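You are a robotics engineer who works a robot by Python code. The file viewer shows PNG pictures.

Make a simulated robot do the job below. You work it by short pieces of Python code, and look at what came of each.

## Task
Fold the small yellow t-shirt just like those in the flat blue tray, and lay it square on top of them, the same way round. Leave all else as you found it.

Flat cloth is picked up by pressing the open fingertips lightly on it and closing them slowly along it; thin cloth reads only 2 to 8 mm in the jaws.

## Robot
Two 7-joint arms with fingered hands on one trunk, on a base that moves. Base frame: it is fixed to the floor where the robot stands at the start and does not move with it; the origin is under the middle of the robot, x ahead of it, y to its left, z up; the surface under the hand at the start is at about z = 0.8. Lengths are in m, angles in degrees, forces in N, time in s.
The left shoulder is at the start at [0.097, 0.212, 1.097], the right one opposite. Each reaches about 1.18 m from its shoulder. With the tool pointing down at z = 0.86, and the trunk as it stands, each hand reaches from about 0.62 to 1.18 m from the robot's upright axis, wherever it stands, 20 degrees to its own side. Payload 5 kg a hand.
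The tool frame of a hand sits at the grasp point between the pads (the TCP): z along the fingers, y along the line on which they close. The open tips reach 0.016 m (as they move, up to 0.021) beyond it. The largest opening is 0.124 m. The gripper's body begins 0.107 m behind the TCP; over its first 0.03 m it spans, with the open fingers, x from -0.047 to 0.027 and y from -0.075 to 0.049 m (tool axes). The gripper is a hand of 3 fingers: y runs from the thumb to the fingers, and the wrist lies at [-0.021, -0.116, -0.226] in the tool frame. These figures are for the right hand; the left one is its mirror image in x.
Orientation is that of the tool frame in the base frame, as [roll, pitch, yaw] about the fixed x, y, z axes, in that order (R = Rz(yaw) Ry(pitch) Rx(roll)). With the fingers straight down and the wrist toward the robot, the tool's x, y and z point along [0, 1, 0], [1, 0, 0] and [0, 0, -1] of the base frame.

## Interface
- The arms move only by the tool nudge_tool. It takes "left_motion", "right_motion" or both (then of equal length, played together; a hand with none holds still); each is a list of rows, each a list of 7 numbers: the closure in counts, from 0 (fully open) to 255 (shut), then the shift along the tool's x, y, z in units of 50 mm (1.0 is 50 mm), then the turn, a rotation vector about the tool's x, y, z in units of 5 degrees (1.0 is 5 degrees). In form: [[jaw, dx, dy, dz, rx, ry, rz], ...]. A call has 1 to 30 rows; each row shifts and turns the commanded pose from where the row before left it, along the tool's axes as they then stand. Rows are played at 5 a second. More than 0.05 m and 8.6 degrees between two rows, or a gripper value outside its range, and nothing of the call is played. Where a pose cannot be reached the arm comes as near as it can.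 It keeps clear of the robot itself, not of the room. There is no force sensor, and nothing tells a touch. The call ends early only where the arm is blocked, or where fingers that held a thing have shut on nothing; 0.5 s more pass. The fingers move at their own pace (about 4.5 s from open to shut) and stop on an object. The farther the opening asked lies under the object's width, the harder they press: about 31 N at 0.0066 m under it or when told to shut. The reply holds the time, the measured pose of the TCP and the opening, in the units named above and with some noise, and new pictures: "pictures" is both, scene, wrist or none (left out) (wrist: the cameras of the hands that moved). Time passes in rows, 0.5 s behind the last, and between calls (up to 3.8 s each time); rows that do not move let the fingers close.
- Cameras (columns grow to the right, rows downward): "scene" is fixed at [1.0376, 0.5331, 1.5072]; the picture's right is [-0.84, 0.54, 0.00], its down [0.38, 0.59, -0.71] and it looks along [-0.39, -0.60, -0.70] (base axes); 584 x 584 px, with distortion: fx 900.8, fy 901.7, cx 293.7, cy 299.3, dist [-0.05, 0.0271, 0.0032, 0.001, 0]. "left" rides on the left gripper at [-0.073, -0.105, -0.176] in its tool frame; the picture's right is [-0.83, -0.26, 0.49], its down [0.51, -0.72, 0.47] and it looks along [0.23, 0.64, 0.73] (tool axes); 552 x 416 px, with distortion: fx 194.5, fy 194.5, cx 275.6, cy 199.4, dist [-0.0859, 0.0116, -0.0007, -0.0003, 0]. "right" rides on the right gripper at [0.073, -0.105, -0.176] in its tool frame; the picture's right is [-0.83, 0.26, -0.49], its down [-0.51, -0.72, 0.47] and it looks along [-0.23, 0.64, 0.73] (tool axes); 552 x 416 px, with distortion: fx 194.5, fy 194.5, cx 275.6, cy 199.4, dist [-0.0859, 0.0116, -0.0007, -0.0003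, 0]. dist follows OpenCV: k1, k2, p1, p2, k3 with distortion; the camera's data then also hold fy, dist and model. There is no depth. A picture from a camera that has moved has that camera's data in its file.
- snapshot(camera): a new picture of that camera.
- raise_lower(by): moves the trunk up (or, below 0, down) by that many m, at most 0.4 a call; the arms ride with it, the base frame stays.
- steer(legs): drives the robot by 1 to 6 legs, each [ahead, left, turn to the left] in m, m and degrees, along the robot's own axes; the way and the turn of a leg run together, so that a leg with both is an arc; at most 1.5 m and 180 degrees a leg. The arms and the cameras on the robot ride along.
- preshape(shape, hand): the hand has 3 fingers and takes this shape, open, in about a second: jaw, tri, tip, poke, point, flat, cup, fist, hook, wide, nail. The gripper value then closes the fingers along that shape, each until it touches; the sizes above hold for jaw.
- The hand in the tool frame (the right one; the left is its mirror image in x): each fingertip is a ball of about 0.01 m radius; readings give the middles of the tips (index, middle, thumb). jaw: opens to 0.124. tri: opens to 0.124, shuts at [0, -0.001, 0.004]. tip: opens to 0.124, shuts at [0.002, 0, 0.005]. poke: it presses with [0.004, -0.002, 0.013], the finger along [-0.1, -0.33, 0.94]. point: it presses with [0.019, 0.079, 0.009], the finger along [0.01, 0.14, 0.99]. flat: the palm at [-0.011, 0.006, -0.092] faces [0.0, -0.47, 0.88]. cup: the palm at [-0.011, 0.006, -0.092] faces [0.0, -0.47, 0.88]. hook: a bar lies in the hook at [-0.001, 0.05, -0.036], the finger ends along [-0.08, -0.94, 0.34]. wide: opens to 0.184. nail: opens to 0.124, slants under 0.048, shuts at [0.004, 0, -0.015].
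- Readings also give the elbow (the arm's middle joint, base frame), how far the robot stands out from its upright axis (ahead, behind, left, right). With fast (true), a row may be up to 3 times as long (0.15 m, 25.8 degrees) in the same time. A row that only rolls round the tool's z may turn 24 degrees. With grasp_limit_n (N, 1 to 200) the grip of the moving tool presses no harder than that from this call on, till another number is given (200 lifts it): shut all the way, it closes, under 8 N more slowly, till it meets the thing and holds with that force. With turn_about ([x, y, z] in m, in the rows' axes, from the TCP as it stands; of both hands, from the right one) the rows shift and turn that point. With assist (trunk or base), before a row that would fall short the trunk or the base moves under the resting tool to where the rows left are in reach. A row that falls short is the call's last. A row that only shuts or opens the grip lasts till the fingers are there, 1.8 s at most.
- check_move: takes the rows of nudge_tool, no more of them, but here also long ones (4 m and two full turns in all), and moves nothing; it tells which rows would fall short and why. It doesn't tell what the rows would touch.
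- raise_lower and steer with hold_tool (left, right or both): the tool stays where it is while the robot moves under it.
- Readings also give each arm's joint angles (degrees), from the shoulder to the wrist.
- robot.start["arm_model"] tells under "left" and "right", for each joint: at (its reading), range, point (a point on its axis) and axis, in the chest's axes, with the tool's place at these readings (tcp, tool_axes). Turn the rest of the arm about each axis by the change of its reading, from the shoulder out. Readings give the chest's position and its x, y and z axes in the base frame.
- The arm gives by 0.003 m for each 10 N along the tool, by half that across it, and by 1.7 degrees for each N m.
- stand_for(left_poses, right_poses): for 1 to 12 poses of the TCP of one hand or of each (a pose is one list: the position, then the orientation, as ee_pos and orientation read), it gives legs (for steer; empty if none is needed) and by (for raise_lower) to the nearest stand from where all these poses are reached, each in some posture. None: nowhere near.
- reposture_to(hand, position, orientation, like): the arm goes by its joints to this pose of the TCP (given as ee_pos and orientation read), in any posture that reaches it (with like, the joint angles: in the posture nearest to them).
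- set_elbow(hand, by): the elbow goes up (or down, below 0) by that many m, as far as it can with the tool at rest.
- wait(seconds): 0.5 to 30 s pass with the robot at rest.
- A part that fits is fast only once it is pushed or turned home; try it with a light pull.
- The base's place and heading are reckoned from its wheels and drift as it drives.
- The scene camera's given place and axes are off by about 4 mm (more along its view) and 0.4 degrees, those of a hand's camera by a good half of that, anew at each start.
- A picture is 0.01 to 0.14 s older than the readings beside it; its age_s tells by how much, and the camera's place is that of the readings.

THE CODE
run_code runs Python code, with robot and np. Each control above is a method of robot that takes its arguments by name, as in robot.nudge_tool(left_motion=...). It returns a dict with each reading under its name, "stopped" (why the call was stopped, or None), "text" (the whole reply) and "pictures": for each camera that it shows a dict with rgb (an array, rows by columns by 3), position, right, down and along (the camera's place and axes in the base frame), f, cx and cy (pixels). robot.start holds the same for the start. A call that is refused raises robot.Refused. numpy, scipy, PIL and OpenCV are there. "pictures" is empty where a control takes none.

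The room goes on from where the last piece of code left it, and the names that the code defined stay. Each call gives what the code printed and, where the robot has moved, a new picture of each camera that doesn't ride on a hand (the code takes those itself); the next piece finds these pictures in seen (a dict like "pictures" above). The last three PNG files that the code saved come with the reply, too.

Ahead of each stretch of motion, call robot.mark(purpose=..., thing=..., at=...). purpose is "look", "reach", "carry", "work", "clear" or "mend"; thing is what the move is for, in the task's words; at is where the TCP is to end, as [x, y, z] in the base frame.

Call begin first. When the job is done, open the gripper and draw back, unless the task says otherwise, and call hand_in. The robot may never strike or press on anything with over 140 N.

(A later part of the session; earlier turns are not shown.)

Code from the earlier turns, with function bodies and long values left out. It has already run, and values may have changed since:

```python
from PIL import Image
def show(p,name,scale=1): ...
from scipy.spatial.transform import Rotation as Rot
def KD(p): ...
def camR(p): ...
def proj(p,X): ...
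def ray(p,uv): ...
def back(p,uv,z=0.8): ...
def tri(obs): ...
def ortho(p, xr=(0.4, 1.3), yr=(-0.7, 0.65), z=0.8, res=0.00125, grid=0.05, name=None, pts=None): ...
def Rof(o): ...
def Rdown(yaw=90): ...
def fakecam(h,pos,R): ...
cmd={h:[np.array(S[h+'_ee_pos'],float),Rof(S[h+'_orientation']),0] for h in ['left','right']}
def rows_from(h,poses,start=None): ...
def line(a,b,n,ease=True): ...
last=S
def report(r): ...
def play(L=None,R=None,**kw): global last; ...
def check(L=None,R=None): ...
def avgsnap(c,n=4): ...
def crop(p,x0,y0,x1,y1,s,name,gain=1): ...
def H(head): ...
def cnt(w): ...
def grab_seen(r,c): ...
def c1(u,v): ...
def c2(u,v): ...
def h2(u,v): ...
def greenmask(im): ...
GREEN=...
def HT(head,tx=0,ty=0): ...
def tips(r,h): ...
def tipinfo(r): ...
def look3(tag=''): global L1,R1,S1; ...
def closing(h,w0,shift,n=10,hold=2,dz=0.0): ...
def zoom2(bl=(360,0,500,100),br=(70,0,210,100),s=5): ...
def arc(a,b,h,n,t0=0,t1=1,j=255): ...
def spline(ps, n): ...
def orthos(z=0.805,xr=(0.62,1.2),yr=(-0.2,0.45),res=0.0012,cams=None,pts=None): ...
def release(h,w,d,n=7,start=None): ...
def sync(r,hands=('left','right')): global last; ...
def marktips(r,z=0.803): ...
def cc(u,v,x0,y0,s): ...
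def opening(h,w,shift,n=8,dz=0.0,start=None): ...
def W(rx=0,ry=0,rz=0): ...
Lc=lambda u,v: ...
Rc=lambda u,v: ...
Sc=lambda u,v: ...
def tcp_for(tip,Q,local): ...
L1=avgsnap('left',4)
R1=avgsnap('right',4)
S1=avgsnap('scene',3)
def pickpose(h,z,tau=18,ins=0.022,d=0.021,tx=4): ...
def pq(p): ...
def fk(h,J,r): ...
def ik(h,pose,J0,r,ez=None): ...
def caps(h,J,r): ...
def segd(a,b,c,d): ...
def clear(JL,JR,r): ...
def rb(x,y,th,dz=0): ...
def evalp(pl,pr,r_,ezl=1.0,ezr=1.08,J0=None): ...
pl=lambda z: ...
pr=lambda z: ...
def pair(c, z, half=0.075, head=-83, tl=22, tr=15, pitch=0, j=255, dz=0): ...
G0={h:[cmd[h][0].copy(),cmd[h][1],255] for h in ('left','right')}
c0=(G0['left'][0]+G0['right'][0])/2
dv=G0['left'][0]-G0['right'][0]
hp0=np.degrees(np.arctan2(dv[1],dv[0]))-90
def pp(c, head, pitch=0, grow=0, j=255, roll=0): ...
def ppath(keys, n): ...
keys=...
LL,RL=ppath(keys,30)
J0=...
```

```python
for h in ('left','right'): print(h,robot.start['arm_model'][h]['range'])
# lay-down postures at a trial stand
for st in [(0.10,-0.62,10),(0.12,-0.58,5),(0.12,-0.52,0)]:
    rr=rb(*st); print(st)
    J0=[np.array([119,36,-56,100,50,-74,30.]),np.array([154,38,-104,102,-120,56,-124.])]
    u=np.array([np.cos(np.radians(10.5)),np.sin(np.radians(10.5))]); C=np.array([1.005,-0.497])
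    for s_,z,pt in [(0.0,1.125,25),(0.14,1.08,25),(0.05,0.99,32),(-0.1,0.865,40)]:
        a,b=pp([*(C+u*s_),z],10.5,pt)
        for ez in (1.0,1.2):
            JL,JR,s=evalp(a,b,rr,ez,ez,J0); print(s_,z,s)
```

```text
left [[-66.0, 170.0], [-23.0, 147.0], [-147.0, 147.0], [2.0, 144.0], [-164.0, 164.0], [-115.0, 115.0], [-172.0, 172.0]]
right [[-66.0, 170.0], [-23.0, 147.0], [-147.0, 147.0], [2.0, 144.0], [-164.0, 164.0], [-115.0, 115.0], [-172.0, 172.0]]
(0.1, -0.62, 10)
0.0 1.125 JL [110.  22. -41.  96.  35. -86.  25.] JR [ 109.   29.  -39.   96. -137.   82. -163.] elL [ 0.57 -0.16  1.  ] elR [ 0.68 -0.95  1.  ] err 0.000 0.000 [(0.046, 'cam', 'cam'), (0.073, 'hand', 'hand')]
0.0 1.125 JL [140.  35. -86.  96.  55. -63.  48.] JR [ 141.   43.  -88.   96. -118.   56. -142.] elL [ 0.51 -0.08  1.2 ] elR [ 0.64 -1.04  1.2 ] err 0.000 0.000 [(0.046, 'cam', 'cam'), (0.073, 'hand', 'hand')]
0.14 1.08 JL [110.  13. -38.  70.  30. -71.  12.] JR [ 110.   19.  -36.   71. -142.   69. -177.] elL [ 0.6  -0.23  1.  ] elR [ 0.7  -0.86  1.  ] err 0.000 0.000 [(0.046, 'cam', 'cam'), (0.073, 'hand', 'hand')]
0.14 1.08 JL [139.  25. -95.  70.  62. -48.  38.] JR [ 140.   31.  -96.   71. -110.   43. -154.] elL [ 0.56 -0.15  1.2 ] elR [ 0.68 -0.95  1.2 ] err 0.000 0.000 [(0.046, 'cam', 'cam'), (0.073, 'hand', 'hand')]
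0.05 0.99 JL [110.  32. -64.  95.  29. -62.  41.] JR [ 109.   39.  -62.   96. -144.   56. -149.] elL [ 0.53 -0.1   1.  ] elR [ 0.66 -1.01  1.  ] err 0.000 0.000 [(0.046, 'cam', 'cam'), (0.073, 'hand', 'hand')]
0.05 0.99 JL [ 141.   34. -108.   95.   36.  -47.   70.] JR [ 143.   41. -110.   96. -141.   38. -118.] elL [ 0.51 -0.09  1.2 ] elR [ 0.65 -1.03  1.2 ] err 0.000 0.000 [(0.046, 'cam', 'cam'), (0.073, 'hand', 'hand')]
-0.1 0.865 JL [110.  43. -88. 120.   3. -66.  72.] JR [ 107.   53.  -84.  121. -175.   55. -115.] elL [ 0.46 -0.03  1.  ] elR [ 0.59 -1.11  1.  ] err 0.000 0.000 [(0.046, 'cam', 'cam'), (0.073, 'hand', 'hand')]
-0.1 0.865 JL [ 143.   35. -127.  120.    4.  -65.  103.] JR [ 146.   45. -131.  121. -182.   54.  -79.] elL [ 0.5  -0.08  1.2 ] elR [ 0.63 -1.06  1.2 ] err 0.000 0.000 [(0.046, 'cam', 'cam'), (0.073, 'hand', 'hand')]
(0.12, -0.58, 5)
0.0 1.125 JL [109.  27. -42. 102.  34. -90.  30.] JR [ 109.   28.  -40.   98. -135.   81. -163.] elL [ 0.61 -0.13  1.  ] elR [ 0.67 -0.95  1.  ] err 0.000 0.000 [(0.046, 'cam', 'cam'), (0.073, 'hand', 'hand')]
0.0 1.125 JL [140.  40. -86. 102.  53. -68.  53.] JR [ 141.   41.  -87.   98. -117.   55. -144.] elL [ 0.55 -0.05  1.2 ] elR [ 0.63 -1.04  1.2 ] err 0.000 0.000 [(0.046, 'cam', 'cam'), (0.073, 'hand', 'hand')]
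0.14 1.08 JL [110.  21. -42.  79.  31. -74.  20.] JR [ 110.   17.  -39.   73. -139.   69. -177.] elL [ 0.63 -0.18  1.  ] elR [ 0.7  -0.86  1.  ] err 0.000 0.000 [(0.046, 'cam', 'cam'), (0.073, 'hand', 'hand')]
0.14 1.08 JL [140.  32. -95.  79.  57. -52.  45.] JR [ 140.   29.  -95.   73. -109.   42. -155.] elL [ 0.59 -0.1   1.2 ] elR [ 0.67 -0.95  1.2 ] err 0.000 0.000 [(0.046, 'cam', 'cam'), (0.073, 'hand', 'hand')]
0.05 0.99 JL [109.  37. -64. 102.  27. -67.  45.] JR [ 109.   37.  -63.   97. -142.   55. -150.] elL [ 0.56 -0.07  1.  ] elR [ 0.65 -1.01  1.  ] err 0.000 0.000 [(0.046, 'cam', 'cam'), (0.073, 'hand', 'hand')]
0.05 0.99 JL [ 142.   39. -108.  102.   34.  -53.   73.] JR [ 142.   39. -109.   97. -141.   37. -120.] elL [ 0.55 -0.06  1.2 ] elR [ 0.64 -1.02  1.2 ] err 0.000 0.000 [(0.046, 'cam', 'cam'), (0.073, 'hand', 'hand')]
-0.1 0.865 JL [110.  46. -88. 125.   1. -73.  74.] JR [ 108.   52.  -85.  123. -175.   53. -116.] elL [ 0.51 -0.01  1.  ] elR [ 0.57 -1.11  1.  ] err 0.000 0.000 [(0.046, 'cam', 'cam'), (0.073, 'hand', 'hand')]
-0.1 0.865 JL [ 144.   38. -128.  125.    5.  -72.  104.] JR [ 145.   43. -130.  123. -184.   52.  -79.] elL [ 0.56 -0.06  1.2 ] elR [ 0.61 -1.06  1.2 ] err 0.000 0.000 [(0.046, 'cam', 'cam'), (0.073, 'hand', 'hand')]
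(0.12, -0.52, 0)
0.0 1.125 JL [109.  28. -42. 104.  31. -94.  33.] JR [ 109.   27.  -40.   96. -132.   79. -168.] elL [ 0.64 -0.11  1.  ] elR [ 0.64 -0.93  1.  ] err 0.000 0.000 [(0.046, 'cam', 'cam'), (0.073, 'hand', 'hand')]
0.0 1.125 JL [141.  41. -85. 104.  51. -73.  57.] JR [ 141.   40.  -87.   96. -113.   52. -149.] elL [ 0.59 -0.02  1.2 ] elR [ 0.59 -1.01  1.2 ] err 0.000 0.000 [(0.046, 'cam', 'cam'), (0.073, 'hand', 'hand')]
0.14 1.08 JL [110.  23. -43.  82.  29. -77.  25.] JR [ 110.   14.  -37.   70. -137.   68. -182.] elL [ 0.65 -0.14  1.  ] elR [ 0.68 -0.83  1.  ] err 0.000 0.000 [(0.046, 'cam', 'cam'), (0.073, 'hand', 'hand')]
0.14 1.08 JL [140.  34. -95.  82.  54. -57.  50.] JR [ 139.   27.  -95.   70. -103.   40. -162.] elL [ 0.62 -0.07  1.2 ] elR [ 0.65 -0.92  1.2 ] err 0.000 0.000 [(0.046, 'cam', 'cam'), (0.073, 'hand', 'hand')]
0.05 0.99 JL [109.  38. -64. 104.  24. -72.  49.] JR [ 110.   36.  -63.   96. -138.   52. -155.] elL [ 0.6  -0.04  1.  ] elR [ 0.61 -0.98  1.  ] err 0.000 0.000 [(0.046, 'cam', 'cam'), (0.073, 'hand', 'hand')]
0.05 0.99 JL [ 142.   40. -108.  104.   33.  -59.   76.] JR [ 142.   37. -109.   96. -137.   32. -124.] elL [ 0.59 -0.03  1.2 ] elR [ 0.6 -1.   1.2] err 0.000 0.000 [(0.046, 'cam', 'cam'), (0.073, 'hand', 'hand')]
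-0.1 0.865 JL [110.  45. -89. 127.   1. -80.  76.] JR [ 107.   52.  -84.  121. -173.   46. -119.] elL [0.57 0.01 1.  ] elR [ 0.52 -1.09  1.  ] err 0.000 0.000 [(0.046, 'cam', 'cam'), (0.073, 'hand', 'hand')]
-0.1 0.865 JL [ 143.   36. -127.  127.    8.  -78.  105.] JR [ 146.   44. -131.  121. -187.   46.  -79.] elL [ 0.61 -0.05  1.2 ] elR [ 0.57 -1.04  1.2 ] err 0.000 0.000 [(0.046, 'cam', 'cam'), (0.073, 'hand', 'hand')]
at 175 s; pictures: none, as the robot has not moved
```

```python
rng=np.array(robot.start['arm_model']['right']['range'])
u=np.array([np.cos(np.radians(10.5)),np.sin(np.radians(10.5))]); Cg=np.array([1.005,-0.497])
def marg(J): return np.min(np.minimum(J-rng[:,0],rng[:,1]-J))
def trial(st,dz,prof,ezs=(1.0,1.1,1.2,1.3),verbose=False):
    rr=rb(*st,dz); out=[]
    J0=np.array([141,40,-87,96,-113,52,-149.])
    for s_,z,pt in prof:
        a,b=pp([*(Cg+u*s_),z],10.5,pt); row=[]
        for ez in ezs:
            J=ik('right',b,J0,rr,ez+dz); o,t,_=fk('right',J,rr)
            row.append((round(marg(J)) if np.linalg.norm(t-b[0])<0.002 else -99))
            if verbose: print(s_,ez,J.round(),o[3].round(2))
        out.append(row)
    return out
prof=[(0.14,1.08,15),(0.05,0.99,22),(-0.1,0.865,35)]
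for st in [(0.12,-0.52,0),(0.12,-0.40,0),(0.12,-0.30,0),(0.12,-0.40,-10),(0.12,-0.30,-15),(0.12,-0.4,10),(0.12,-0.65,0),(0.12,-0.65,20),(0.05,-0.52,0),(0.05,-0.40,0)]:
    for dz in (0,0.15):
        print(st,dz,trial(st,dz,prof))
```

```text
(0.12, -0.52, 0) 0 [[-23, -5, -1, -6], [9, 19, 29, 14], [1, -5, -13, -23]]
(0.12, -0.52, 0) 0.15 [[-4, 4, 6, -21], [21, 31, 22, -10], [-24, -31, -36, -36]]
(0.12, -0.4, 0) 0 [[-27, -13, -11, -19], [-1, 8, 14, 10], [10, -2, -19, -38]]
(0.12, -0.4, 0) 0.15 [[-13, -7, -8, -45], [9, 23, 18, -41], [-25, -41, -50, -50]]
(0.12, -0.3, 0) 0 [[-36, -21, -21, -34], [-11, -5, -3, -12], [18, 6, -29, -56]]
(0.12, -0.3, 0) 0.15 [[-22, -19, -25, -69], [-6, 3, 14, -15], [-23, -53, -65, -62]]
(0.12, -0.4, -10) 0 [[-37, -20, -17, -31], [-4, 4, 10, 10], [11, -1, -18, -37]]
(0.12, -0.4, -10) 0.15 [[-19, -13, -19, -80], [5, 17, 21, -248], [-23, -39, -49, -49]]
(0.12, -0.3, -15) 0 [[-44, -33, -32, -56], [-16, -11, -11, -34], [16, 8, -208, -57]]
(0.12, -0.3, -15) 0.15 [[-33, -29, -42, -85], [-12, -6, -13, -18], [-20, -232, -64, -61]]
(0.12, -0.4, 10) 0 [[-18, -9, -7, -13], [2, 9, 17, 1], [10, -3, -21, -39]]
(0.12, -0.4, 10) 0.15 [[-9, -3, -2, -24], [11, 25, 12, -30], [-27, -43, -52, -52]]
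(0.12, -0.65, 0) 0 [[-24, -2, 5, 0], [15, 27, 30, 16], [-3, -4, -7, -11]]
(0.12, -0.65, 0) 0.15 [[0, 11, 15, -27], [23, 27, 24, -2], [-21, -23, -24, -24]]
(0.12, -0.65, 20) 0 [[-4, 9, 15, 11], [21, 32, 24, 7], [-5, -7, -10, -14]]
(0.12, -0.65, 20) 0.15 [[11, 21, 27, 1], [20, 21, 18, -6], [-25, -27, -28, -35]]
(0.05, -0.52, 0) 0 [[-34, -26, -19, -49], [-1, 9, 16, 13], [5, -2, -12, -25]]
(0.05, -0.52, 0) 0.15 [[-24, -13, -23, -65], [10, 25, 17, -71], [-21, -31, -38, -39]]
(0.05, -0.4, 0) 0 [[-40, -31, -27, -54], [-10, -3, 1, -10], [15, 2, -19, -42]]
(0.05, -0.4, 0) 0.15 [[-30, -23, -35, -77], [-3, 8, 15, -23], [-22, -41, -52, -52]]
at 175 s; pictures: none, as the robot has not moved
```

```python
print(robot.start['right_joint angles'],robot.start['left_joint angles'])
for prof in ([(0.14,1.08,30),(0.05,0.99,32),(-0.1,0.865,32)],[(0.14,1.08,35),(0.05,0.99,35),(-0.1,0.865,40)],[(0.14,1.08,25),(0.05,0.99,25),(-0.1,0.865,25)]):
    print(prof)
    for st in [(0.12,-0.52,0),(0.12,-0.45,10),(0.12,-0.55,20),(0.12,-0.65,10),(0.12,-0.75,20)]:
        for dz in (-0.15,-0.07,0):
            print(st,dz,trial(st,dz,prof))
```

```text
[106.0, 59.2, -51.7, 132.4, -117.7, 97.3, -118.0] [81.0, 51.9, -16.5, 108.8, 52.3, -96.8, 25.2]
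[(0.14, 1.08, 30), (0.05, 0.99, 32), (-0.1, 0.865, 32)]
(0.12, -0.52, 0) -0.15 [[-31, -10, 0, 4], [1, 14, 24, 13], [24, 24, 23, 7]]
(0.12, -0.52, 0) -0.07 [[-17, 0, 9, 13], [10, 22, 29, 13], [16, 14, 8, -3]]
(0.12, -0.52, 0) 0 [[-6, 7, 17, 15], [17, 28, 27, 13], [7, 2, -6, -18]]
(0.12, -0.45, 10) -0.15 [[-32, -8, -1, 1], [0, 11, 19, 1], [19, 19, 5, -15]]
(0.12, -0.45, 10) -0.07 [[-13, -1, 6, 8], [7, 18, 21, 1], [19, 17, 6, -12]]
(0.12, -0.45, 10) 0 [[-6, 5, 14, 8], [13, 26, 20, 2], [11, 2, -11, -27]]
(0.12, -0.55, 20) -0.15 [[-26, 0, 9, 5], [8, 19, 19, -5], [14, 14, -1, -21]]
(0.12, -0.55, 20) -0.07 [[-4, 8, 18, 4], [16, 28, 17, -4], [14, 11, 1, -16]]
(0.12, -0.55, 20) 0 [[4, 15, 23, 4], [23, 25, 16, -2], [4, -1, -9, -20]]
(0.12, -0.65, 10) -0.15 [[-26, -1, 11, 16], [9, 23, 30, 13], [17, 19, 19, 8]]
(0.12, -0.65, 10) -0.07 [[-7, 10, 21, 15], [19, 26, 28, 12], [9, 9, 8, 3]]
(0.12, -0.65, 10) 0 [[4, 18, 30, 15], [18, 21, 21, 13], [1, 0, -3, -8]]
(0.12, -0.75, 20) -0.15 [[-22, 4, 17, 15], [14, 25, 29, 11], [12, 16, 18, 8]]
(0.12, -0.75, 20) -0.07 [[-2, 16, 27, 14], [15, 22, 27, 11], [6, 8, 8, 7]]
(0.12, -0.75, 20) 0 [[10, 24, 29, 13], [13, 17, 19, 11], [-1, 0, 0, -2]]
[(0.14, 1.08, 35), (0.05, 0.99, 35), (-0.1, 0.865, 40)]
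(0.12, -0.52, 0) -0.15 [[-32, -6, 5, 11], [3, 16, 28, 13], [14, 11, 6, -3]]
(0.12, -0.52, 0) -0.07 [[-11, 4, 15, 15], [12, 25, 28, 12], [3, -3, -10, -19]]
(0.12, -0.52, 0) 0 [[-2, 12, 26, 15], [20, 23, 19, 5], [-9, -16, -23, -30]]
(0.12, -0.45, 10) -0.15 [[-25, -5, 3, 8], [2, 13, 22, 0], [16, 15, 2, -16]]
(0.12, -0.45, 10) -0.07 [[-10, 3, 12, 7], [9, 21, 20, 0], [8, -2, -14, -27]]
(0.12, -0.45, 10) 0 [[-2, 10, 23, 7], [16, 27, 19, 0], [-6, -18, -30, -40]]
(0.12, -0.55, 20) -0.15 [[-15, 4, 14, 4], [10, 22, 18, -6], [11, 10, -4, -21]]
(0.12, -0.55, 20) -0.07 [[-1, 12, 24, 3], [18, 28, 16, -5], [1, -5, -11, -20]]
(0.12, -0.55, 20) 0 [[7, 21, 22, 3], [20, 19, 15, -3], [-12, -18, -25, -31]]
(0.12, -0.65, 10) -0.15 [[-26, 3, 16, 16], [11, 25, 29, 12], [6, 7, 6, 3]]
(0.12, -0.65, 10) -0.07 [[-2, 14, 27, 15], [18, 22, 24, 12], [-3, -4, -6, -10]]
(0.12, -0.65, 10) 0 [[8, 24, 29, 14], [14, 16, 15, 10], [-12, -14, -16, -19]]
(0.12, -0.75, 20) -0.15 [[-22, 9, 22, 14], [13, 22, 28, 11], [2, 5, 6, 6]]
(0.12, -0.75, 20) -0.07 [[3, 20, 30, 13], [13, 18, 22, 11], [-6, -4, -4, -4]]
(0.12, -0.75, 20) 0 [[13, 22, 28, 13], [9, 13, 14, 11], [-13, -12, -12, -11]]
[(0.14, 1.08, 25), (0.05, 0.99, 25), (-0.1, 0.865, 25)]
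(0.12, -0.52, 0) -0.15 [[-30, -16, -4, -2], [-3, 9, 16, 14], [22, 28, 26, 8]]
(0.12, -0.52, 0) -0.07 [[-28, -4, 3, 4], [5, 16, 24, 13], [26, 26, 24, 9]]
(0.12, -0.52, 0) 0 [[-10, 2, 10, 11], [11, 22, 28, 13], [19, 16, 10, -3]]
(0.12, -0.45, 10) -0.15 [[-32, -12, -4, -3], [-3, 6, 12, 3], [17, 22, 8, -14]]
(0.12, -0.45, 10) -0.07 [[-17, -4, 2, 2], [3, 12, 20, 2], [21, 21, 8, -9]]
(0.12, -0.45, 10) 0 [[-9, 1, 7, 9], [8, 18, 21, 3], [22, 19, 8, -14]]
(0.12, -0.55, 20) -0.15 [[-28, -3, 6, 7], [5, 15, 21, -3], [18, 18, 2, -20]]
(0.12, -0.55, 20) -0.07 [[-8, 5, 13, 5], [12, 22, 19, -3], [17, 17, 3, -14]]
(0.12, -0.55, 20) 0 [[0, 11, 19, 5], [17, 28, 17, -1], [16, 13, 3, -17]]
(0.12, -0.65, 10) -0.15 [[-25, -6, 7, 12], [5, 18, 27, 13], [25, 26, 26, 8]]
(0.12, -0.65, 10) -0.07 [[-15, 6, 15, 15], [14, 26, 29, 13], [19, 20, 20, 10]]
(0.12, -0.65, 10) 0 [[-1, 13, 23, 15], [21, 31, 28, 13], [12, 12, 10, 4]]
(0.12, -0.75, 20) -0.15 [[-21, -1, 13, 16], [9, 23, 29, 12], [20, 25, 25, 8]]
(0.12, -0.75, 20) -0.07 [[-9, 11, 22, 14], [19, 30, 28, 11], [15, 18, 19, 9]]
(0.12, -0.75, 20) 0 [[5, 20, 30, 14], [20, 27, 27, 12], [9, 11, 11, 5]]
at 175 s; pictures: none, as the robot has not moved
```

```python
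keys=[[*c0,hp0,0],[c0[0],c0[1]+0.012,0.86,hp0,0],[c0[0]+0.002,c0[1]+0.025,0.94,hp0,0],[c0[0]+0.01,c0[1]+0.01,1.02,hp0+4,2],[0.905,0.07,1.09,hp0+28,13],[0.95,-0.052,1.125,-18,28]]
LL,RL=ppath(keys,30)
rc=check(L=LL,R=RL)
if rc['text'].startswith('every row'):
    robot.mark(purpose='carry',thing='small yellow t-shirt',at=[0.97,0.02,1.125])
    r=play(L=LL,R=RL)
    look3()
```

```text
every row is in reach
left fingertips at the last pose, as now bent (base frame): [[0.983, 0.002, 1.128], [0.993, 0.023, 1.131], [0.966, 0.023, 1.121]]
right fingertips at the last pose, as now bent (base frame): [[0.94, -0.115, 1.124], [0.94, -0.137, 1.129], [0.92, -0.124, 1.12]]
left [0.972, 0.0184, 1.1263] [155.0, -8.6, 54.6] w 0.0078 err mm [-0.7 -1.1  0.4] J [115.2, 32.5, -52.4, 102.2, 39.4, -80.6, 35.0] elb [0.7499, 0.501, 1.0439]
right [0.9268, -0.1232, 1.1249] [155.6, 10.3, 92.1] w 0.0056 err mm [-0.5  0.3  0.8] J [146.4, 41.6, -95.4, 100.1, -120.8, 52.2, -135.4] elb [0.3611, -0.3641, 1.23]
t 181.4 stopped None chest [0.1888, 0.2381, 1.1094] base [0.1118, 0.2665, -20.9]
at 183 s; pictures: scene, l.png, r.png
```

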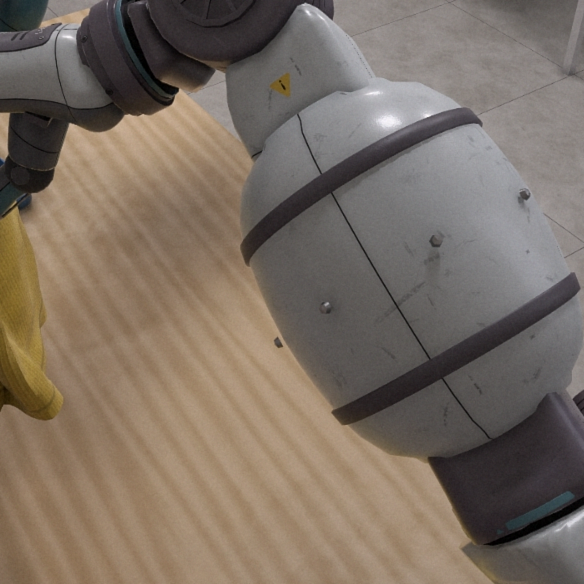

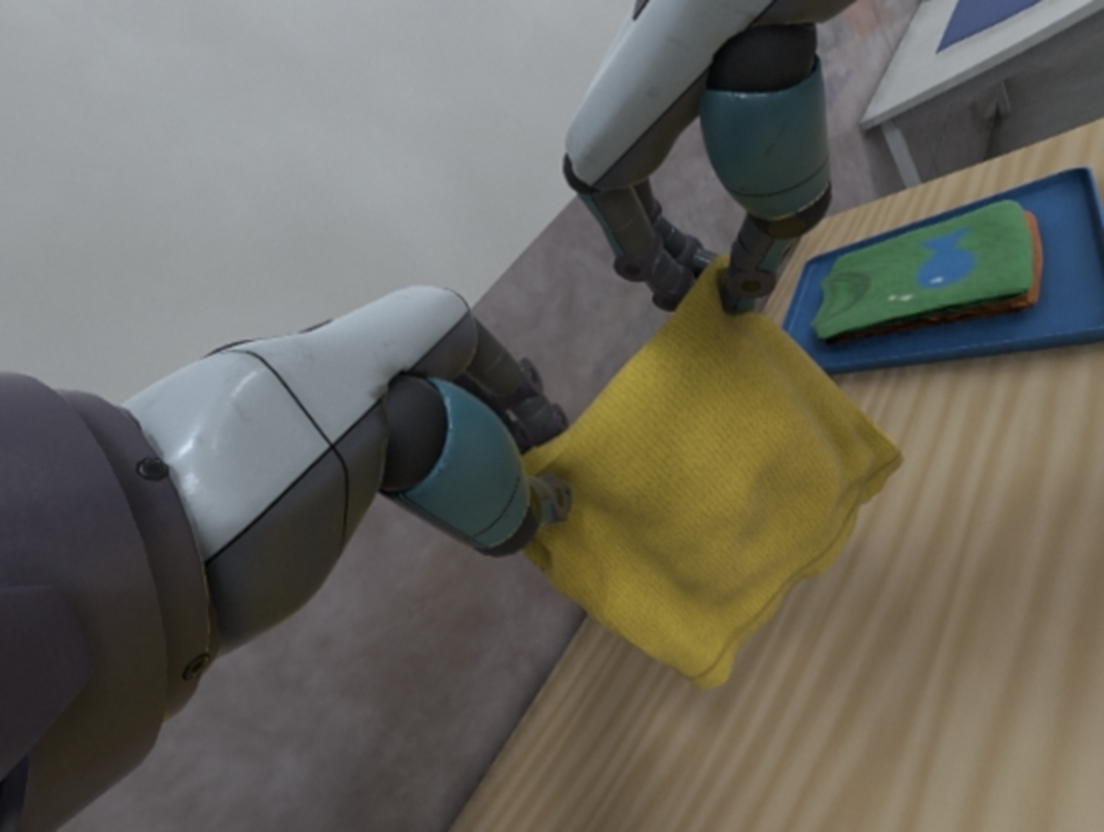

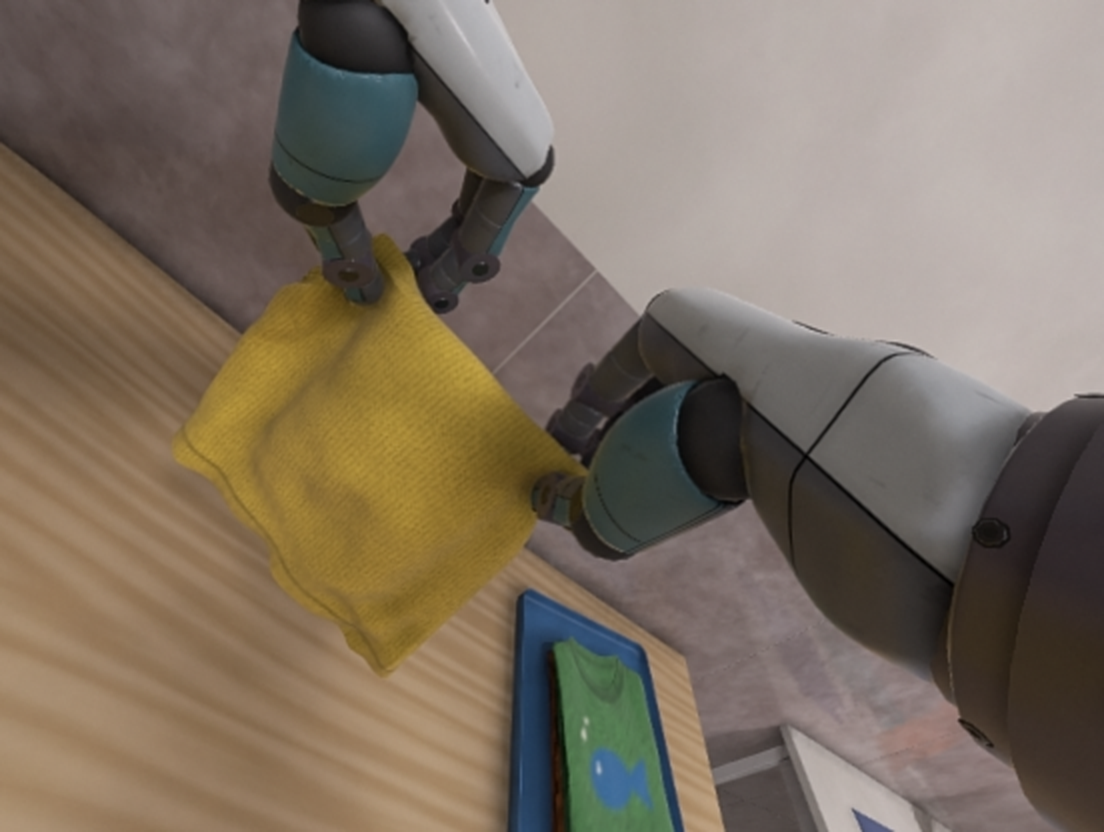

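```python
def T2(a,b): 
    p,e=tri([(L1,(a[0]/2,a[1]/2)),(R1,(b[0]/2,b[1]/2))]); return p,np.round(np.linalg.norm(e,axis=1),1)
def pairframe():
    a,b=np.array(last['left_ee_pos']),np.array(last['right_ee_pos']); c=(a+b)/2; l=a-b;l[2]=0;l/=np.linalg.norm(l); f=np.array([l[1],-l[0],0]); return c,f,l
c,f,l=pairframe()
for nm,a,b in [('hem right',(901,458),(385,675)),('hem left',(705,687),(175,455)),('hem mid',(822,572),(275,580))]:
    p,e=T2(a,b); print(nm,p,e,'fwd,left,dz',np.round([(p-c)@f,(p-c)@l,(p-c)[2]],3))
crop(S1,0,150,160,450,4,'c1.png')
Image.fromarray(np.hstack([ortho(cm,xr=(0.75,1.25),yr=(-0.75,-0.25),z=0.841,res=0.0008,pts=[np.r_[g[:2],0.841] for g in GREEN]) for cm in (L1,R1)])).save('c2.png')
print('leg',back(S1,(570,72),0.0))
print('white table',back(L1,(863/2,123/2),0.75),back(R1,(782/2,728/2),0.75),T2((863,123),(782,728)))
print(last['stands out'])
```

```text
hem right [ 0.9014 -0.1507  0.9249] [3. 3.] fwd,left,dz [-0.016 -0.108 -0.201]
hem left [0.9635 0.0649 0.9141] [4.5 4.5] fwd,left,dz [-0.022  0.116 -0.211]
hem mid [ 0.9244 -0.049   0.9178] [3.7 3.7] fwd,left,dz [-0.025 -0.004 -0.208]
leg [[-1.1    -1.1306  0.    ]]
white table [[ 1.326 -1.453  0.75 ]] [[ 1.2741 -1.3572  0.75  ]] (array([ 1.1525, -1.0127,  0.8823]), array([4.1, 4.2]))
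[0.95, 0.3, 0.54, 0.58]
at 183 s; pictures: c1.png, c2.png
```

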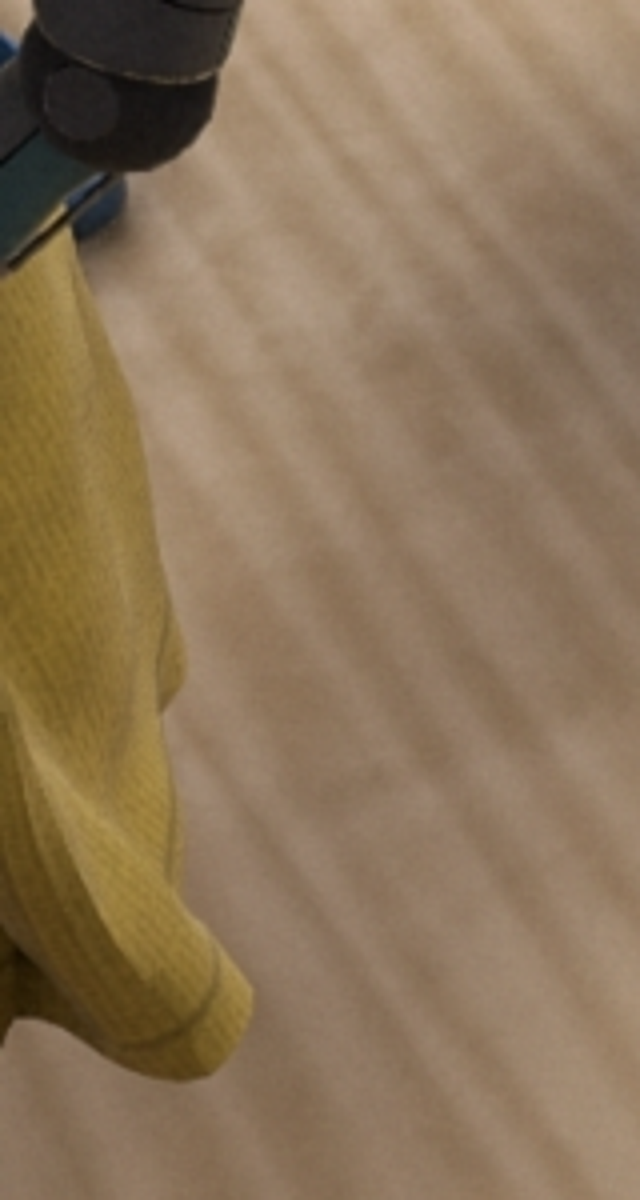

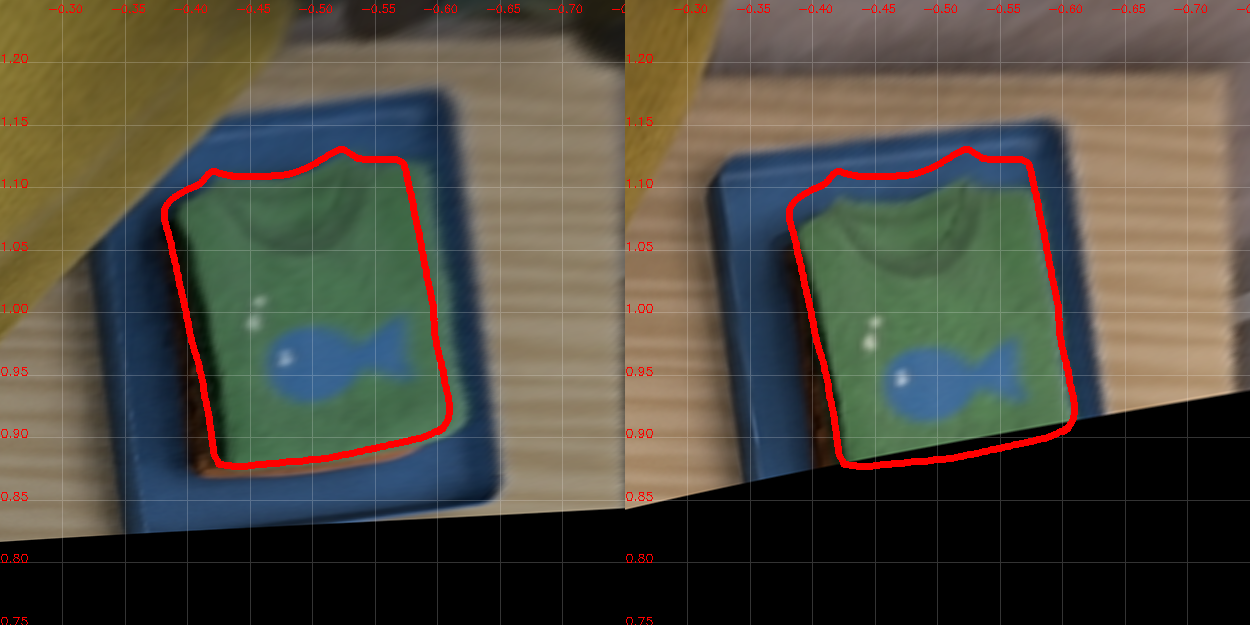

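```python
for cams in ([(L1,(705/2,687/2)),(S1,(55,412))],[(R1,(175/2,455/2)),(S1,(55,412))],[(L1,(705/2,687/2)),(R1,(175/2,455/2)),(S1,(55,412))]):
    p,e=tri(cams); print(p,np.round(e,1).tolist(),np.round([(p-c)@f,(p-c)@l,(p-c)[2]],3))
# see each hand's fingertips in the other camera
tl=tips(last,'left');tr=tips(last,'right')
for cam,nm in ((L1,'l.png'),(R1,'r.png')):
    im=Image.fromarray(cam['rgb']).resize((552*3,416*3),Image.LANCZOS); from PIL import ImageDraw; d=ImageDraw.Draw(im)
    for q in proj(cam,np.vstack([tl,tr])):
        x,y=(q[:2]+0.5)*3; d.ellipse([x-4,y-4,x+4,y+4],fill='red')
    im.crop((400,300,1400,1100)).save(nm)
print(L1['position'],R1['position'])
```

```text
[0.9548 0.0611 0.9429] [[-0.7, -1.7], [2.5, 0.8]] [-0.029  0.11  -0.183]
[0.9504 0.056  0.9334] [[5.1, -1.2], [7.4, 1.7]] [-0.032  0.104 -0.192]
[0.952  0.0591 0.9366] [[3.9, -0.3], [4.8, -4.5], [6.2, 2.6]] [-0.031  0.107 -0.189]
Traceback (most recent call last):
  File "code80", line 6, in <module>
    im=Image.fromarray(cam['rgb']).resize((552*3,416*3),Image.LANCZOS); from PIL import ImageDraw; d=ImageDraw.Draw(im)
       ~~~~~~~~~~~~~~~^^^^^^^^^^^^
TypeError: Cannot handle this data type: (1, 1, 3), <f8
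at 183 s; pictures: none, as the robot has not moved
```

```python
from PIL import ImageDraw
tl=tips(last,'left');tr=tips(last,'right')
for cam,nm in ((L1,'l.png'),(R1,'r.png')):
    im=Image.fromarray(np.clip(cam['rgb']*1.3,0,255).astype('uint8')).resize((552*3,416*3),Image.LANCZOS); d=ImageDraw.Draw(im)
    for q in proj(cam,np.vstack([tl,tr])):
        x,y=(q[:2]+0.5)*3; d.ellipse([x-4,y-4,x+4,y+4],fill='red')
    im.crop((400,300,1400,1100)).save(nm)
print(L1['position'],R1['position'])
```

```text
[0.7822 0.0431 1.2279] [ 0.7563 -0.0361  1.2255]
at 183 s; pictures: l.png, r.png
```

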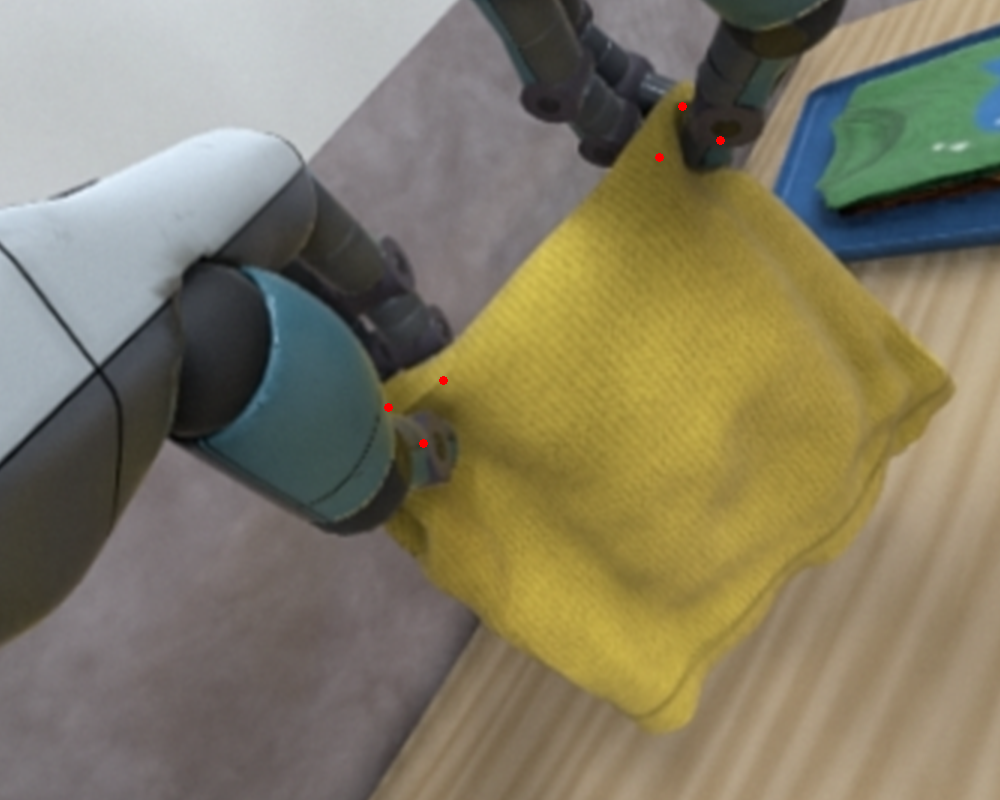

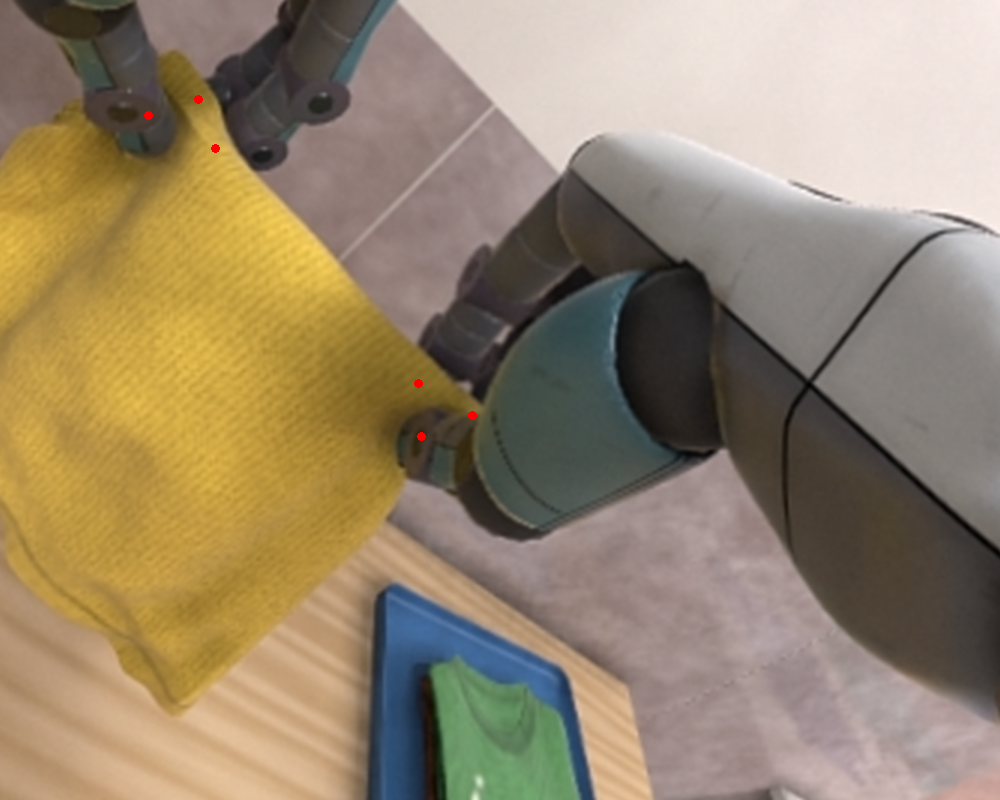

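```python
def legto(x,y,th):
    b=last['robot x, y, heading']; d=np.array([x-b[0],y-b[1]]); dt=th-b[2]; m=np.radians(b[2]+dt/2); k=np.sinc(np.radians(dt/2)/np.pi)
    return [float((np.cos(m)*d[0]+np.sin(m)*d[1])/k),float((-np.sin(m)*d[0]+np.cos(m)*d[1])/k),float(dt)]
leg=legto(0.12,-0.59,6);print(leg)
robot.mark(purpose='carry',thing='small yellow t-shirt',at=[1.0,-0.42,1.125])
rel={h:[cmd[h][0].copy(),cmd[h][1]] for h in cmd}; b0=last['robot x, y, heading']
r=robot.steer(legs=[leg]); sync(r)
look3()
Image.fromarray(np.hstack([ortho(cm,xr=(0.75,1.25),yr=(-0.75,-0.25),z=0.841,res=0.0008,pts=[np.r_[g[:2],0.841] for g in GREEN[::12]]) for cm in (L1,R1)])).save('c2.png')
```

```text
[0.12028709501548047, -0.8560471361698063, 26.9]
left [1.0002, -0.403, 1.1262] [155.0, -8.7, 82.8] w 0.0073 err mm [0. 0. 0.] J [115.2, 32.5, -52.4, 102.2, 39.4, -80.5, 34.9] elb [0.5762, -0.0819, 1.0442]
right [1.0273, -0.5487, 1.1244] [155.6, 10.2, 120.3] w 0.0056 err mm [0. 0. 0.] J [146.4, 41.7, -95.4, 100.1, -120.9, 52.2, -135.2] elb [0.6432, -1.0289, 1.2301]
t 190.7 stopped None chest [0.2061, -0.5805, 1.1096] base [0.1271, -0.589, 7.6]
at 193 s; pictures: scene, l.png, r.png, c2.png
```

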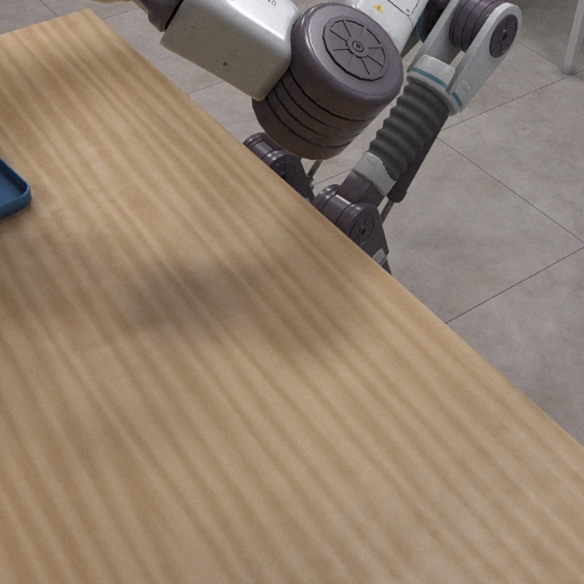

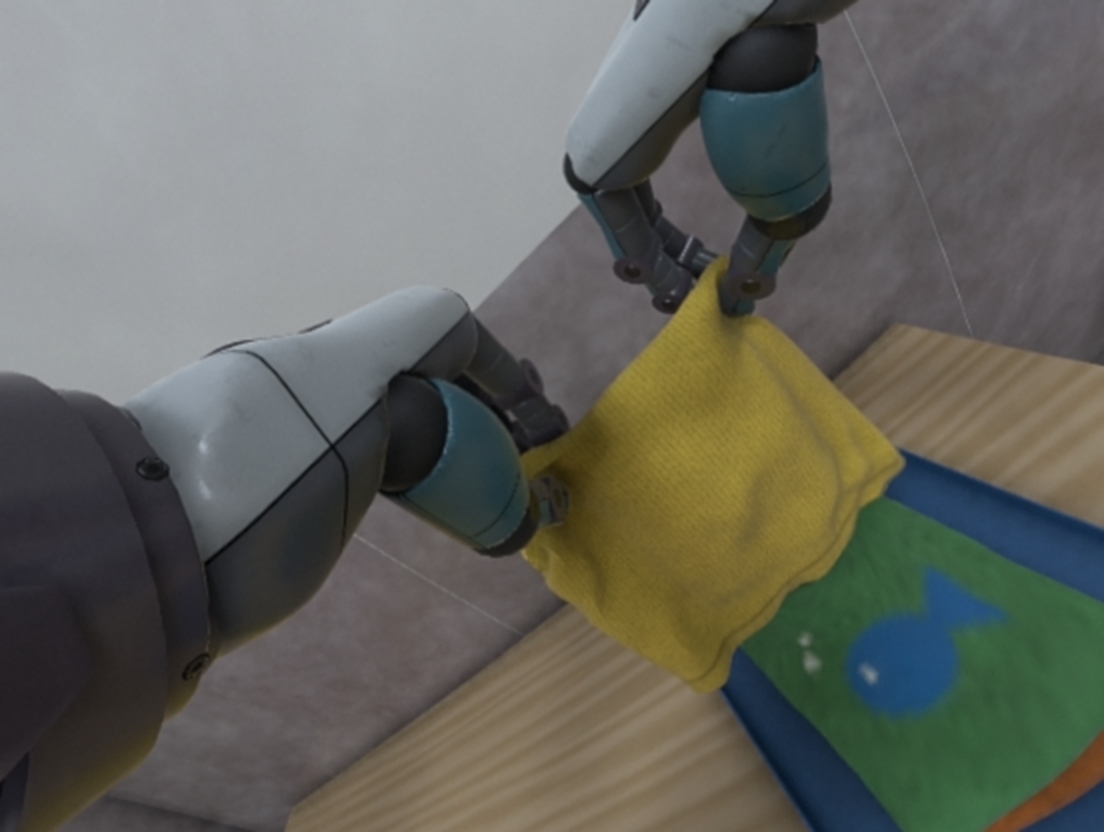

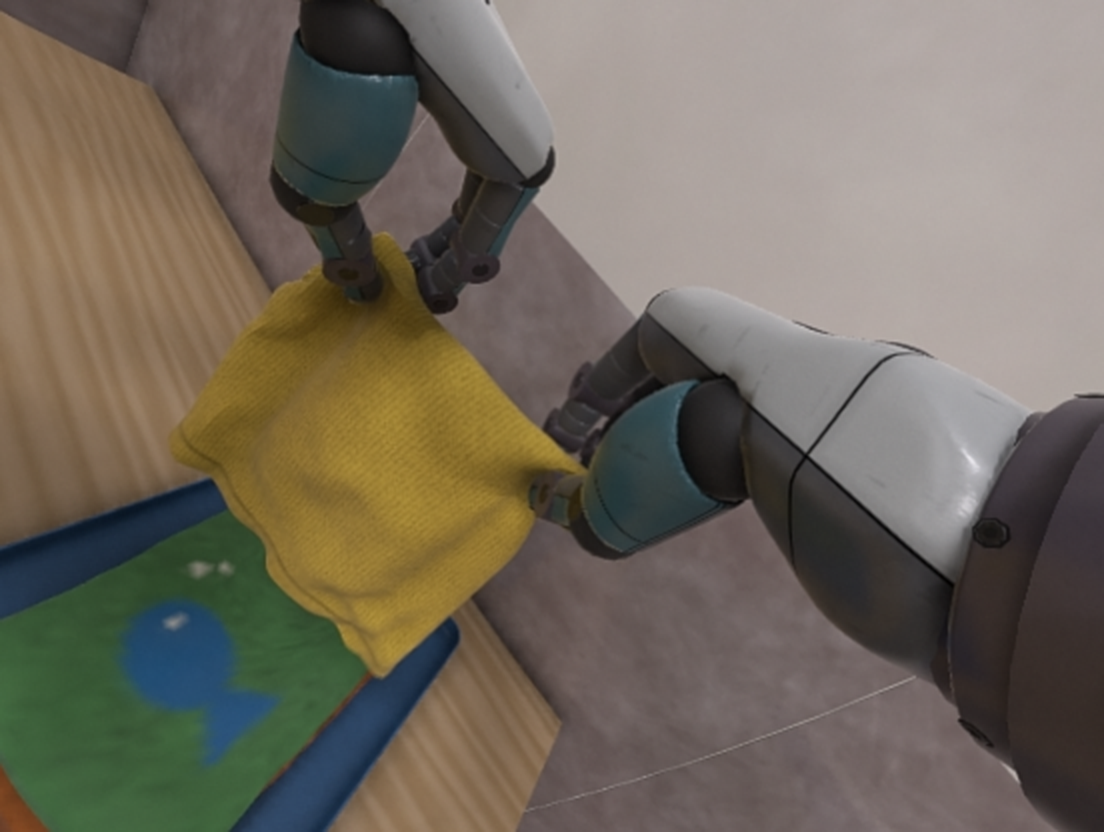

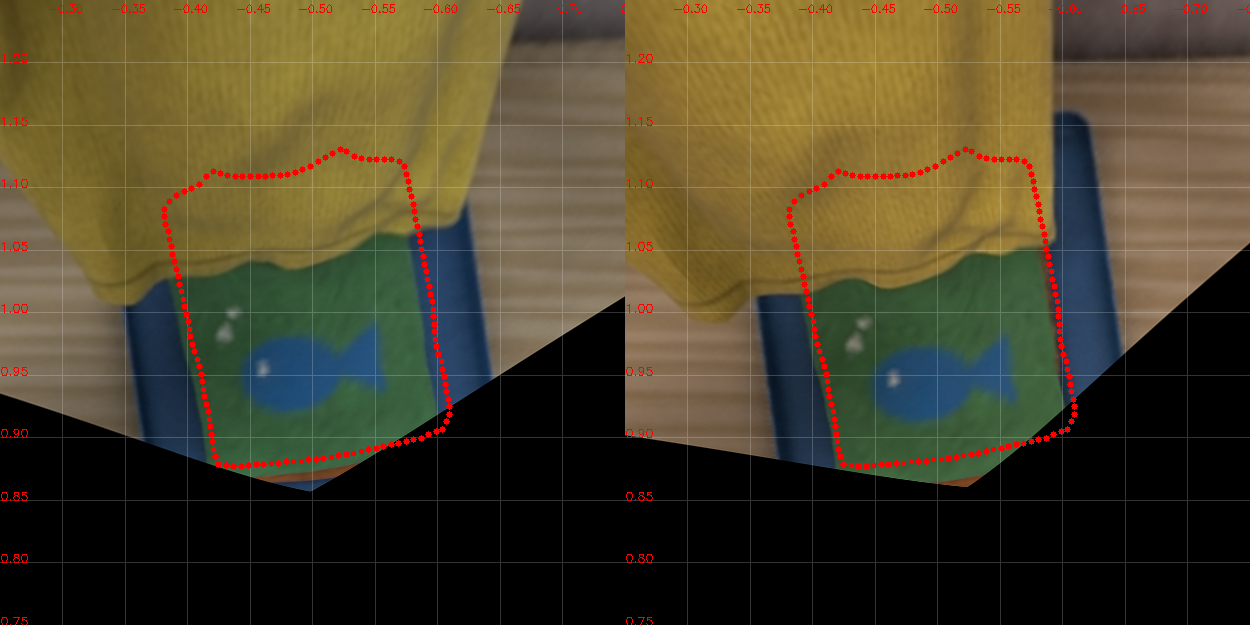

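```python
Cg=np.array([0.992,-0.491]); hg=10.5; u=np.array([np.cos(np.radians(hg)),np.sin(np.radians(hg))]); v=np.array([-u[1],u[0]])
def st(p): d=np.array(p)[...,:2]-Cg; return np.round(np.stack([d@u,d@v],-1),4)
def key(s,t,z,pitch,head=None): return [*(Cg+u*s+v*t),z,hg if head is None else head,pitch]
c,f,l=pairframe(); hn=np.degrees(np.arctan2(f[1],f[0])); print(c,st(c),hn)
a,b=pp(c,hn,28); print(a[0]-cmd['left'][0],b[0]-cmd['right'][0],np.degrees((a[1].inv()*cmd['left'][1]).magnitude()),np.degrees((b[1].inv()*cmd['right'][1]).magnitude()))
k0=[*c,hn,28]
kA=key(0.16,-0.004,1.07,30)
LA,RA=ppath([k0,key(0.11,0.0,1.11,29),kA],9)
for pe in (36,32,28):
    ks=[kA,key(0.13,-0.004,1.032,30),key(0.045,-0.004,0.997,31),key(-0.025,-0.003,0.948,32),key(-0.07,-0.002,0.897,(32+pe)/2),key(-0.098,0,0.866,pe)]
    LB,RB=ppath(ks,21)
    print(pe);check(L=LA+LB,R=RA+RB)
J0=[last['left_joint angles'],last['right_joint angles']]
for k,(a,b) in enumerate(zip(LA+LB,RA+RB)):
    if k%3==2:
        dz=a[0][2]-1.125
        JL,JR,s=evalp(a,b,last,1.04+0.3*dz,1.23+0.3*dz,J0);J0=[JL,JR];print(st(a[0]),a[0][2].round(2),s)
```

```text
[ 1.0137 -0.4758  1.1253] [0.0241 0.0109] 10.536531923780682
[-0.0006  0.0008 -0.    ] [ 0.0006 -0.0008  0.    ] 0.5637038389991826 0.5944962954344086
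36
every row is in reach
left fingertips at the last pose, as now bent (base frame): [[0.894, -0.448, 0.867], [0.898, -0.423, 0.873], [0.875, -0.429, 0.862]]
right fingertips at the last pose, as now bent (base frame): [[0.917, -0.567, 0.866], [0.928, -0.59, 0.872], [0.905, -0.582, 0.859]]
32
every row is in reach
left fingertips at the last pose, as now bent (base frame): [[0.894, -0.447, 0.867], [0.898, -0.422, 0.872], [0.875, -0.429, 0.862]]
right fingertips at the last pose, as now bent (base frame): [[0.917, -0.567, 0.865], [0.928, -0.59, 0.871], [0.904, -0.582, 0.86]]
28
every row is in reach
left fingertips at the last pose, as now bent (base frame): [[0.894, -0.448, 0.866], [0.899, -0.422, 0.871], [0.874, -0.429, 0.863]]
right fingertips at the last pose, as now bent (base frame): [[0.917, -0.567, 0.865], [0.928, -0.59, 0.87], [0.903, -0.582, 0.86]]
[0.0684 0.0798] 1.12 JL [115.  29. -52.  95.  37. -77.  32.] JR [ 146.   39.  -97.   93. -119.   47. -139.] elL [ 0.59 -0.1   1.04] elR [ 0.65 -1.01  1.23] err 0.000 0.000 [(0.046, 'cam', 'cam'), (0.073, 'hand', 'hand')]
[0.1272 0.0733] 1.1 JL [114.  26. -52.  86.  35. -71.  28.] JR [ 144.   35. -100.   83. -118.   41. -143.] elL [ 0.61 -0.13  1.03] elR [ 0.67 -0.98  1.22] err 0.000 0.000 [(0.046, 'cam', 'cam'), (0.073, 'hand', 'hand')]
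[0.1595 0.071 ] 1.07 JL [113.  24. -54.  81.  33. -65.  27.] JR [ 143.   33. -103.   78. -118.   36. -143.] elL [ 0.61 -0.14  1.02] elR [ 0.68 -0.96  1.21] err 0.000 0.000 [(0.046, 'cam', 'cam'), (0.073, 'hand', 'hand')]
[0.1423 0.071 ] 1.05 JL [112.  27. -57.  85.  33. -65.  31.] JR [ 142.   34. -104.   83. -123.   36. -138.] elL [ 0.6  -0.12  1.02] elR [ 0.68 -0.98  1.21] err 0.000 0.000 [(0.046, 'cam', 'cam'), (0.073, 'hand', 'hand')]
[0.105 0.071] 1.02 JL [111.  31. -60.  93.  31. -66.  37.] JR [ 142.   38. -105.   91. -131.   38. -130.] elL [ 0.58 -0.1   1.01] elR [ 0.67 -1.    1.2 ] err 0.000 0.000 [(0.046, 'cam', 'cam'), (0.073, 'hand', 'hand')]
[0.0472 0.071 ] 1.0 JL [110.  35. -63. 104.  29. -69.  44.] JR [ 142.   43. -106.  102. -139.   42. -121.] elL [ 0.56 -0.07  1.  ] elR [ 0.65 -1.04  1.19] err 0.000 0.000 [(0.046, 'cam', 'cam'), (0.073, 'hand', 'hand')]
[-0.0072  0.0717] 0.96 JL [108.  39. -67. 113.  24. -71.  51.] JR [ 141.   47. -108.  111. -149.   45. -112.] elL [ 0.53 -0.04  0.99] elR [ 0.63 -1.06  1.18] err 0.000 0.000 [(0.046, 'cam', 'cam'), (0.073, 'hand', 'hand')]
[-0.0494  0.0723] 0.92 JL [105.  42. -70. 119.  20. -73.  56.] JR [ 140.   49. -111.  118. -155.   48. -107.] elL [ 0.51 -0.03  0.98] elR [ 0.63 -1.08  1.17] err 0.000 0.000 [(0.046, 'cam', 'cam'), (0.073, 'hand', 'hand')]
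[-0.0795  0.0735] 0.89 JL [104.  43. -72. 122.  19. -74.  59.] JR [ 139.   49. -113.  121. -158.   50. -104.] elL [ 0.5  -0.02  0.97] elR [ 0.62 -1.08  1.16] err 0.000 0.000 [(0.046, 'cam', 'cam'), (0.073, 'hand', 'hand')]
[-0.0985  0.075 ] 0.87 JL [102.  44. -74. 124.  18. -74.  61.] JR [ 138.   50. -114.  123. -159.   51. -102.] elL [ 0.49 -0.02  0.96] elR [ 0.62 -1.09  1.15] err 0.000 0.000 [(0.046, 'cam', 'cam'), (0.073, 'hand', 'hand')]
at 196 s; pictures: scene
```

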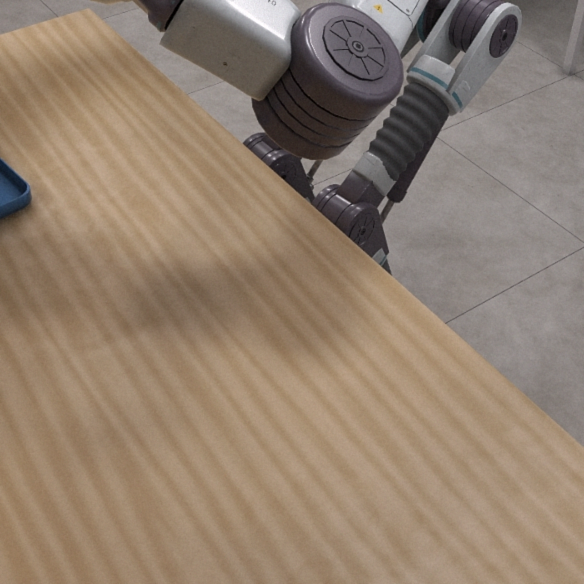

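```python
robot.mark(purpose='carry',thing='small yellow t-shirt',at=[float(x) for x in kA[:3]])
r=play(L=LA,R=RA)
look3()
Image.fromarray(np.hstack([ortho(cm,xr=(0.8,1.25),yr=(-0.72,-0.27),z=0.841,res=0.0007,pts=[np.r_[g[:2]+[-0.013,0.006],0.841] for g in GREEN[::12]]) for cm in (L1,R1)])).save('c2.png')
```

```text
left [1.1354, -0.3914, 1.0706] [153.2, -9.7, 83.4] w 0.0073 err mm [-0.5  0.7 -0.3] J [114.2, 24.9, -55.3, 80.8, 34.4, -64.9, 27.7] elb [0.6079, -0.136, 1.03]
right [1.164, -0.5384, 1.0699] [153.6, 11.1, 120.3] w 0.0056 err mm [-0.2  1.   0.8] J [139.1, 33.0, -96.8, 78.1, -120.0, 39.4, -145.5] elb [0.687, -0.9619, 1.192]
t 198.0 stopped None chest [0.2057, -0.5797, 1.1094] base [0.127, -0.5888, 7.6]
at 200 s; pictures: scene, l.png, r.png, c2.png
```

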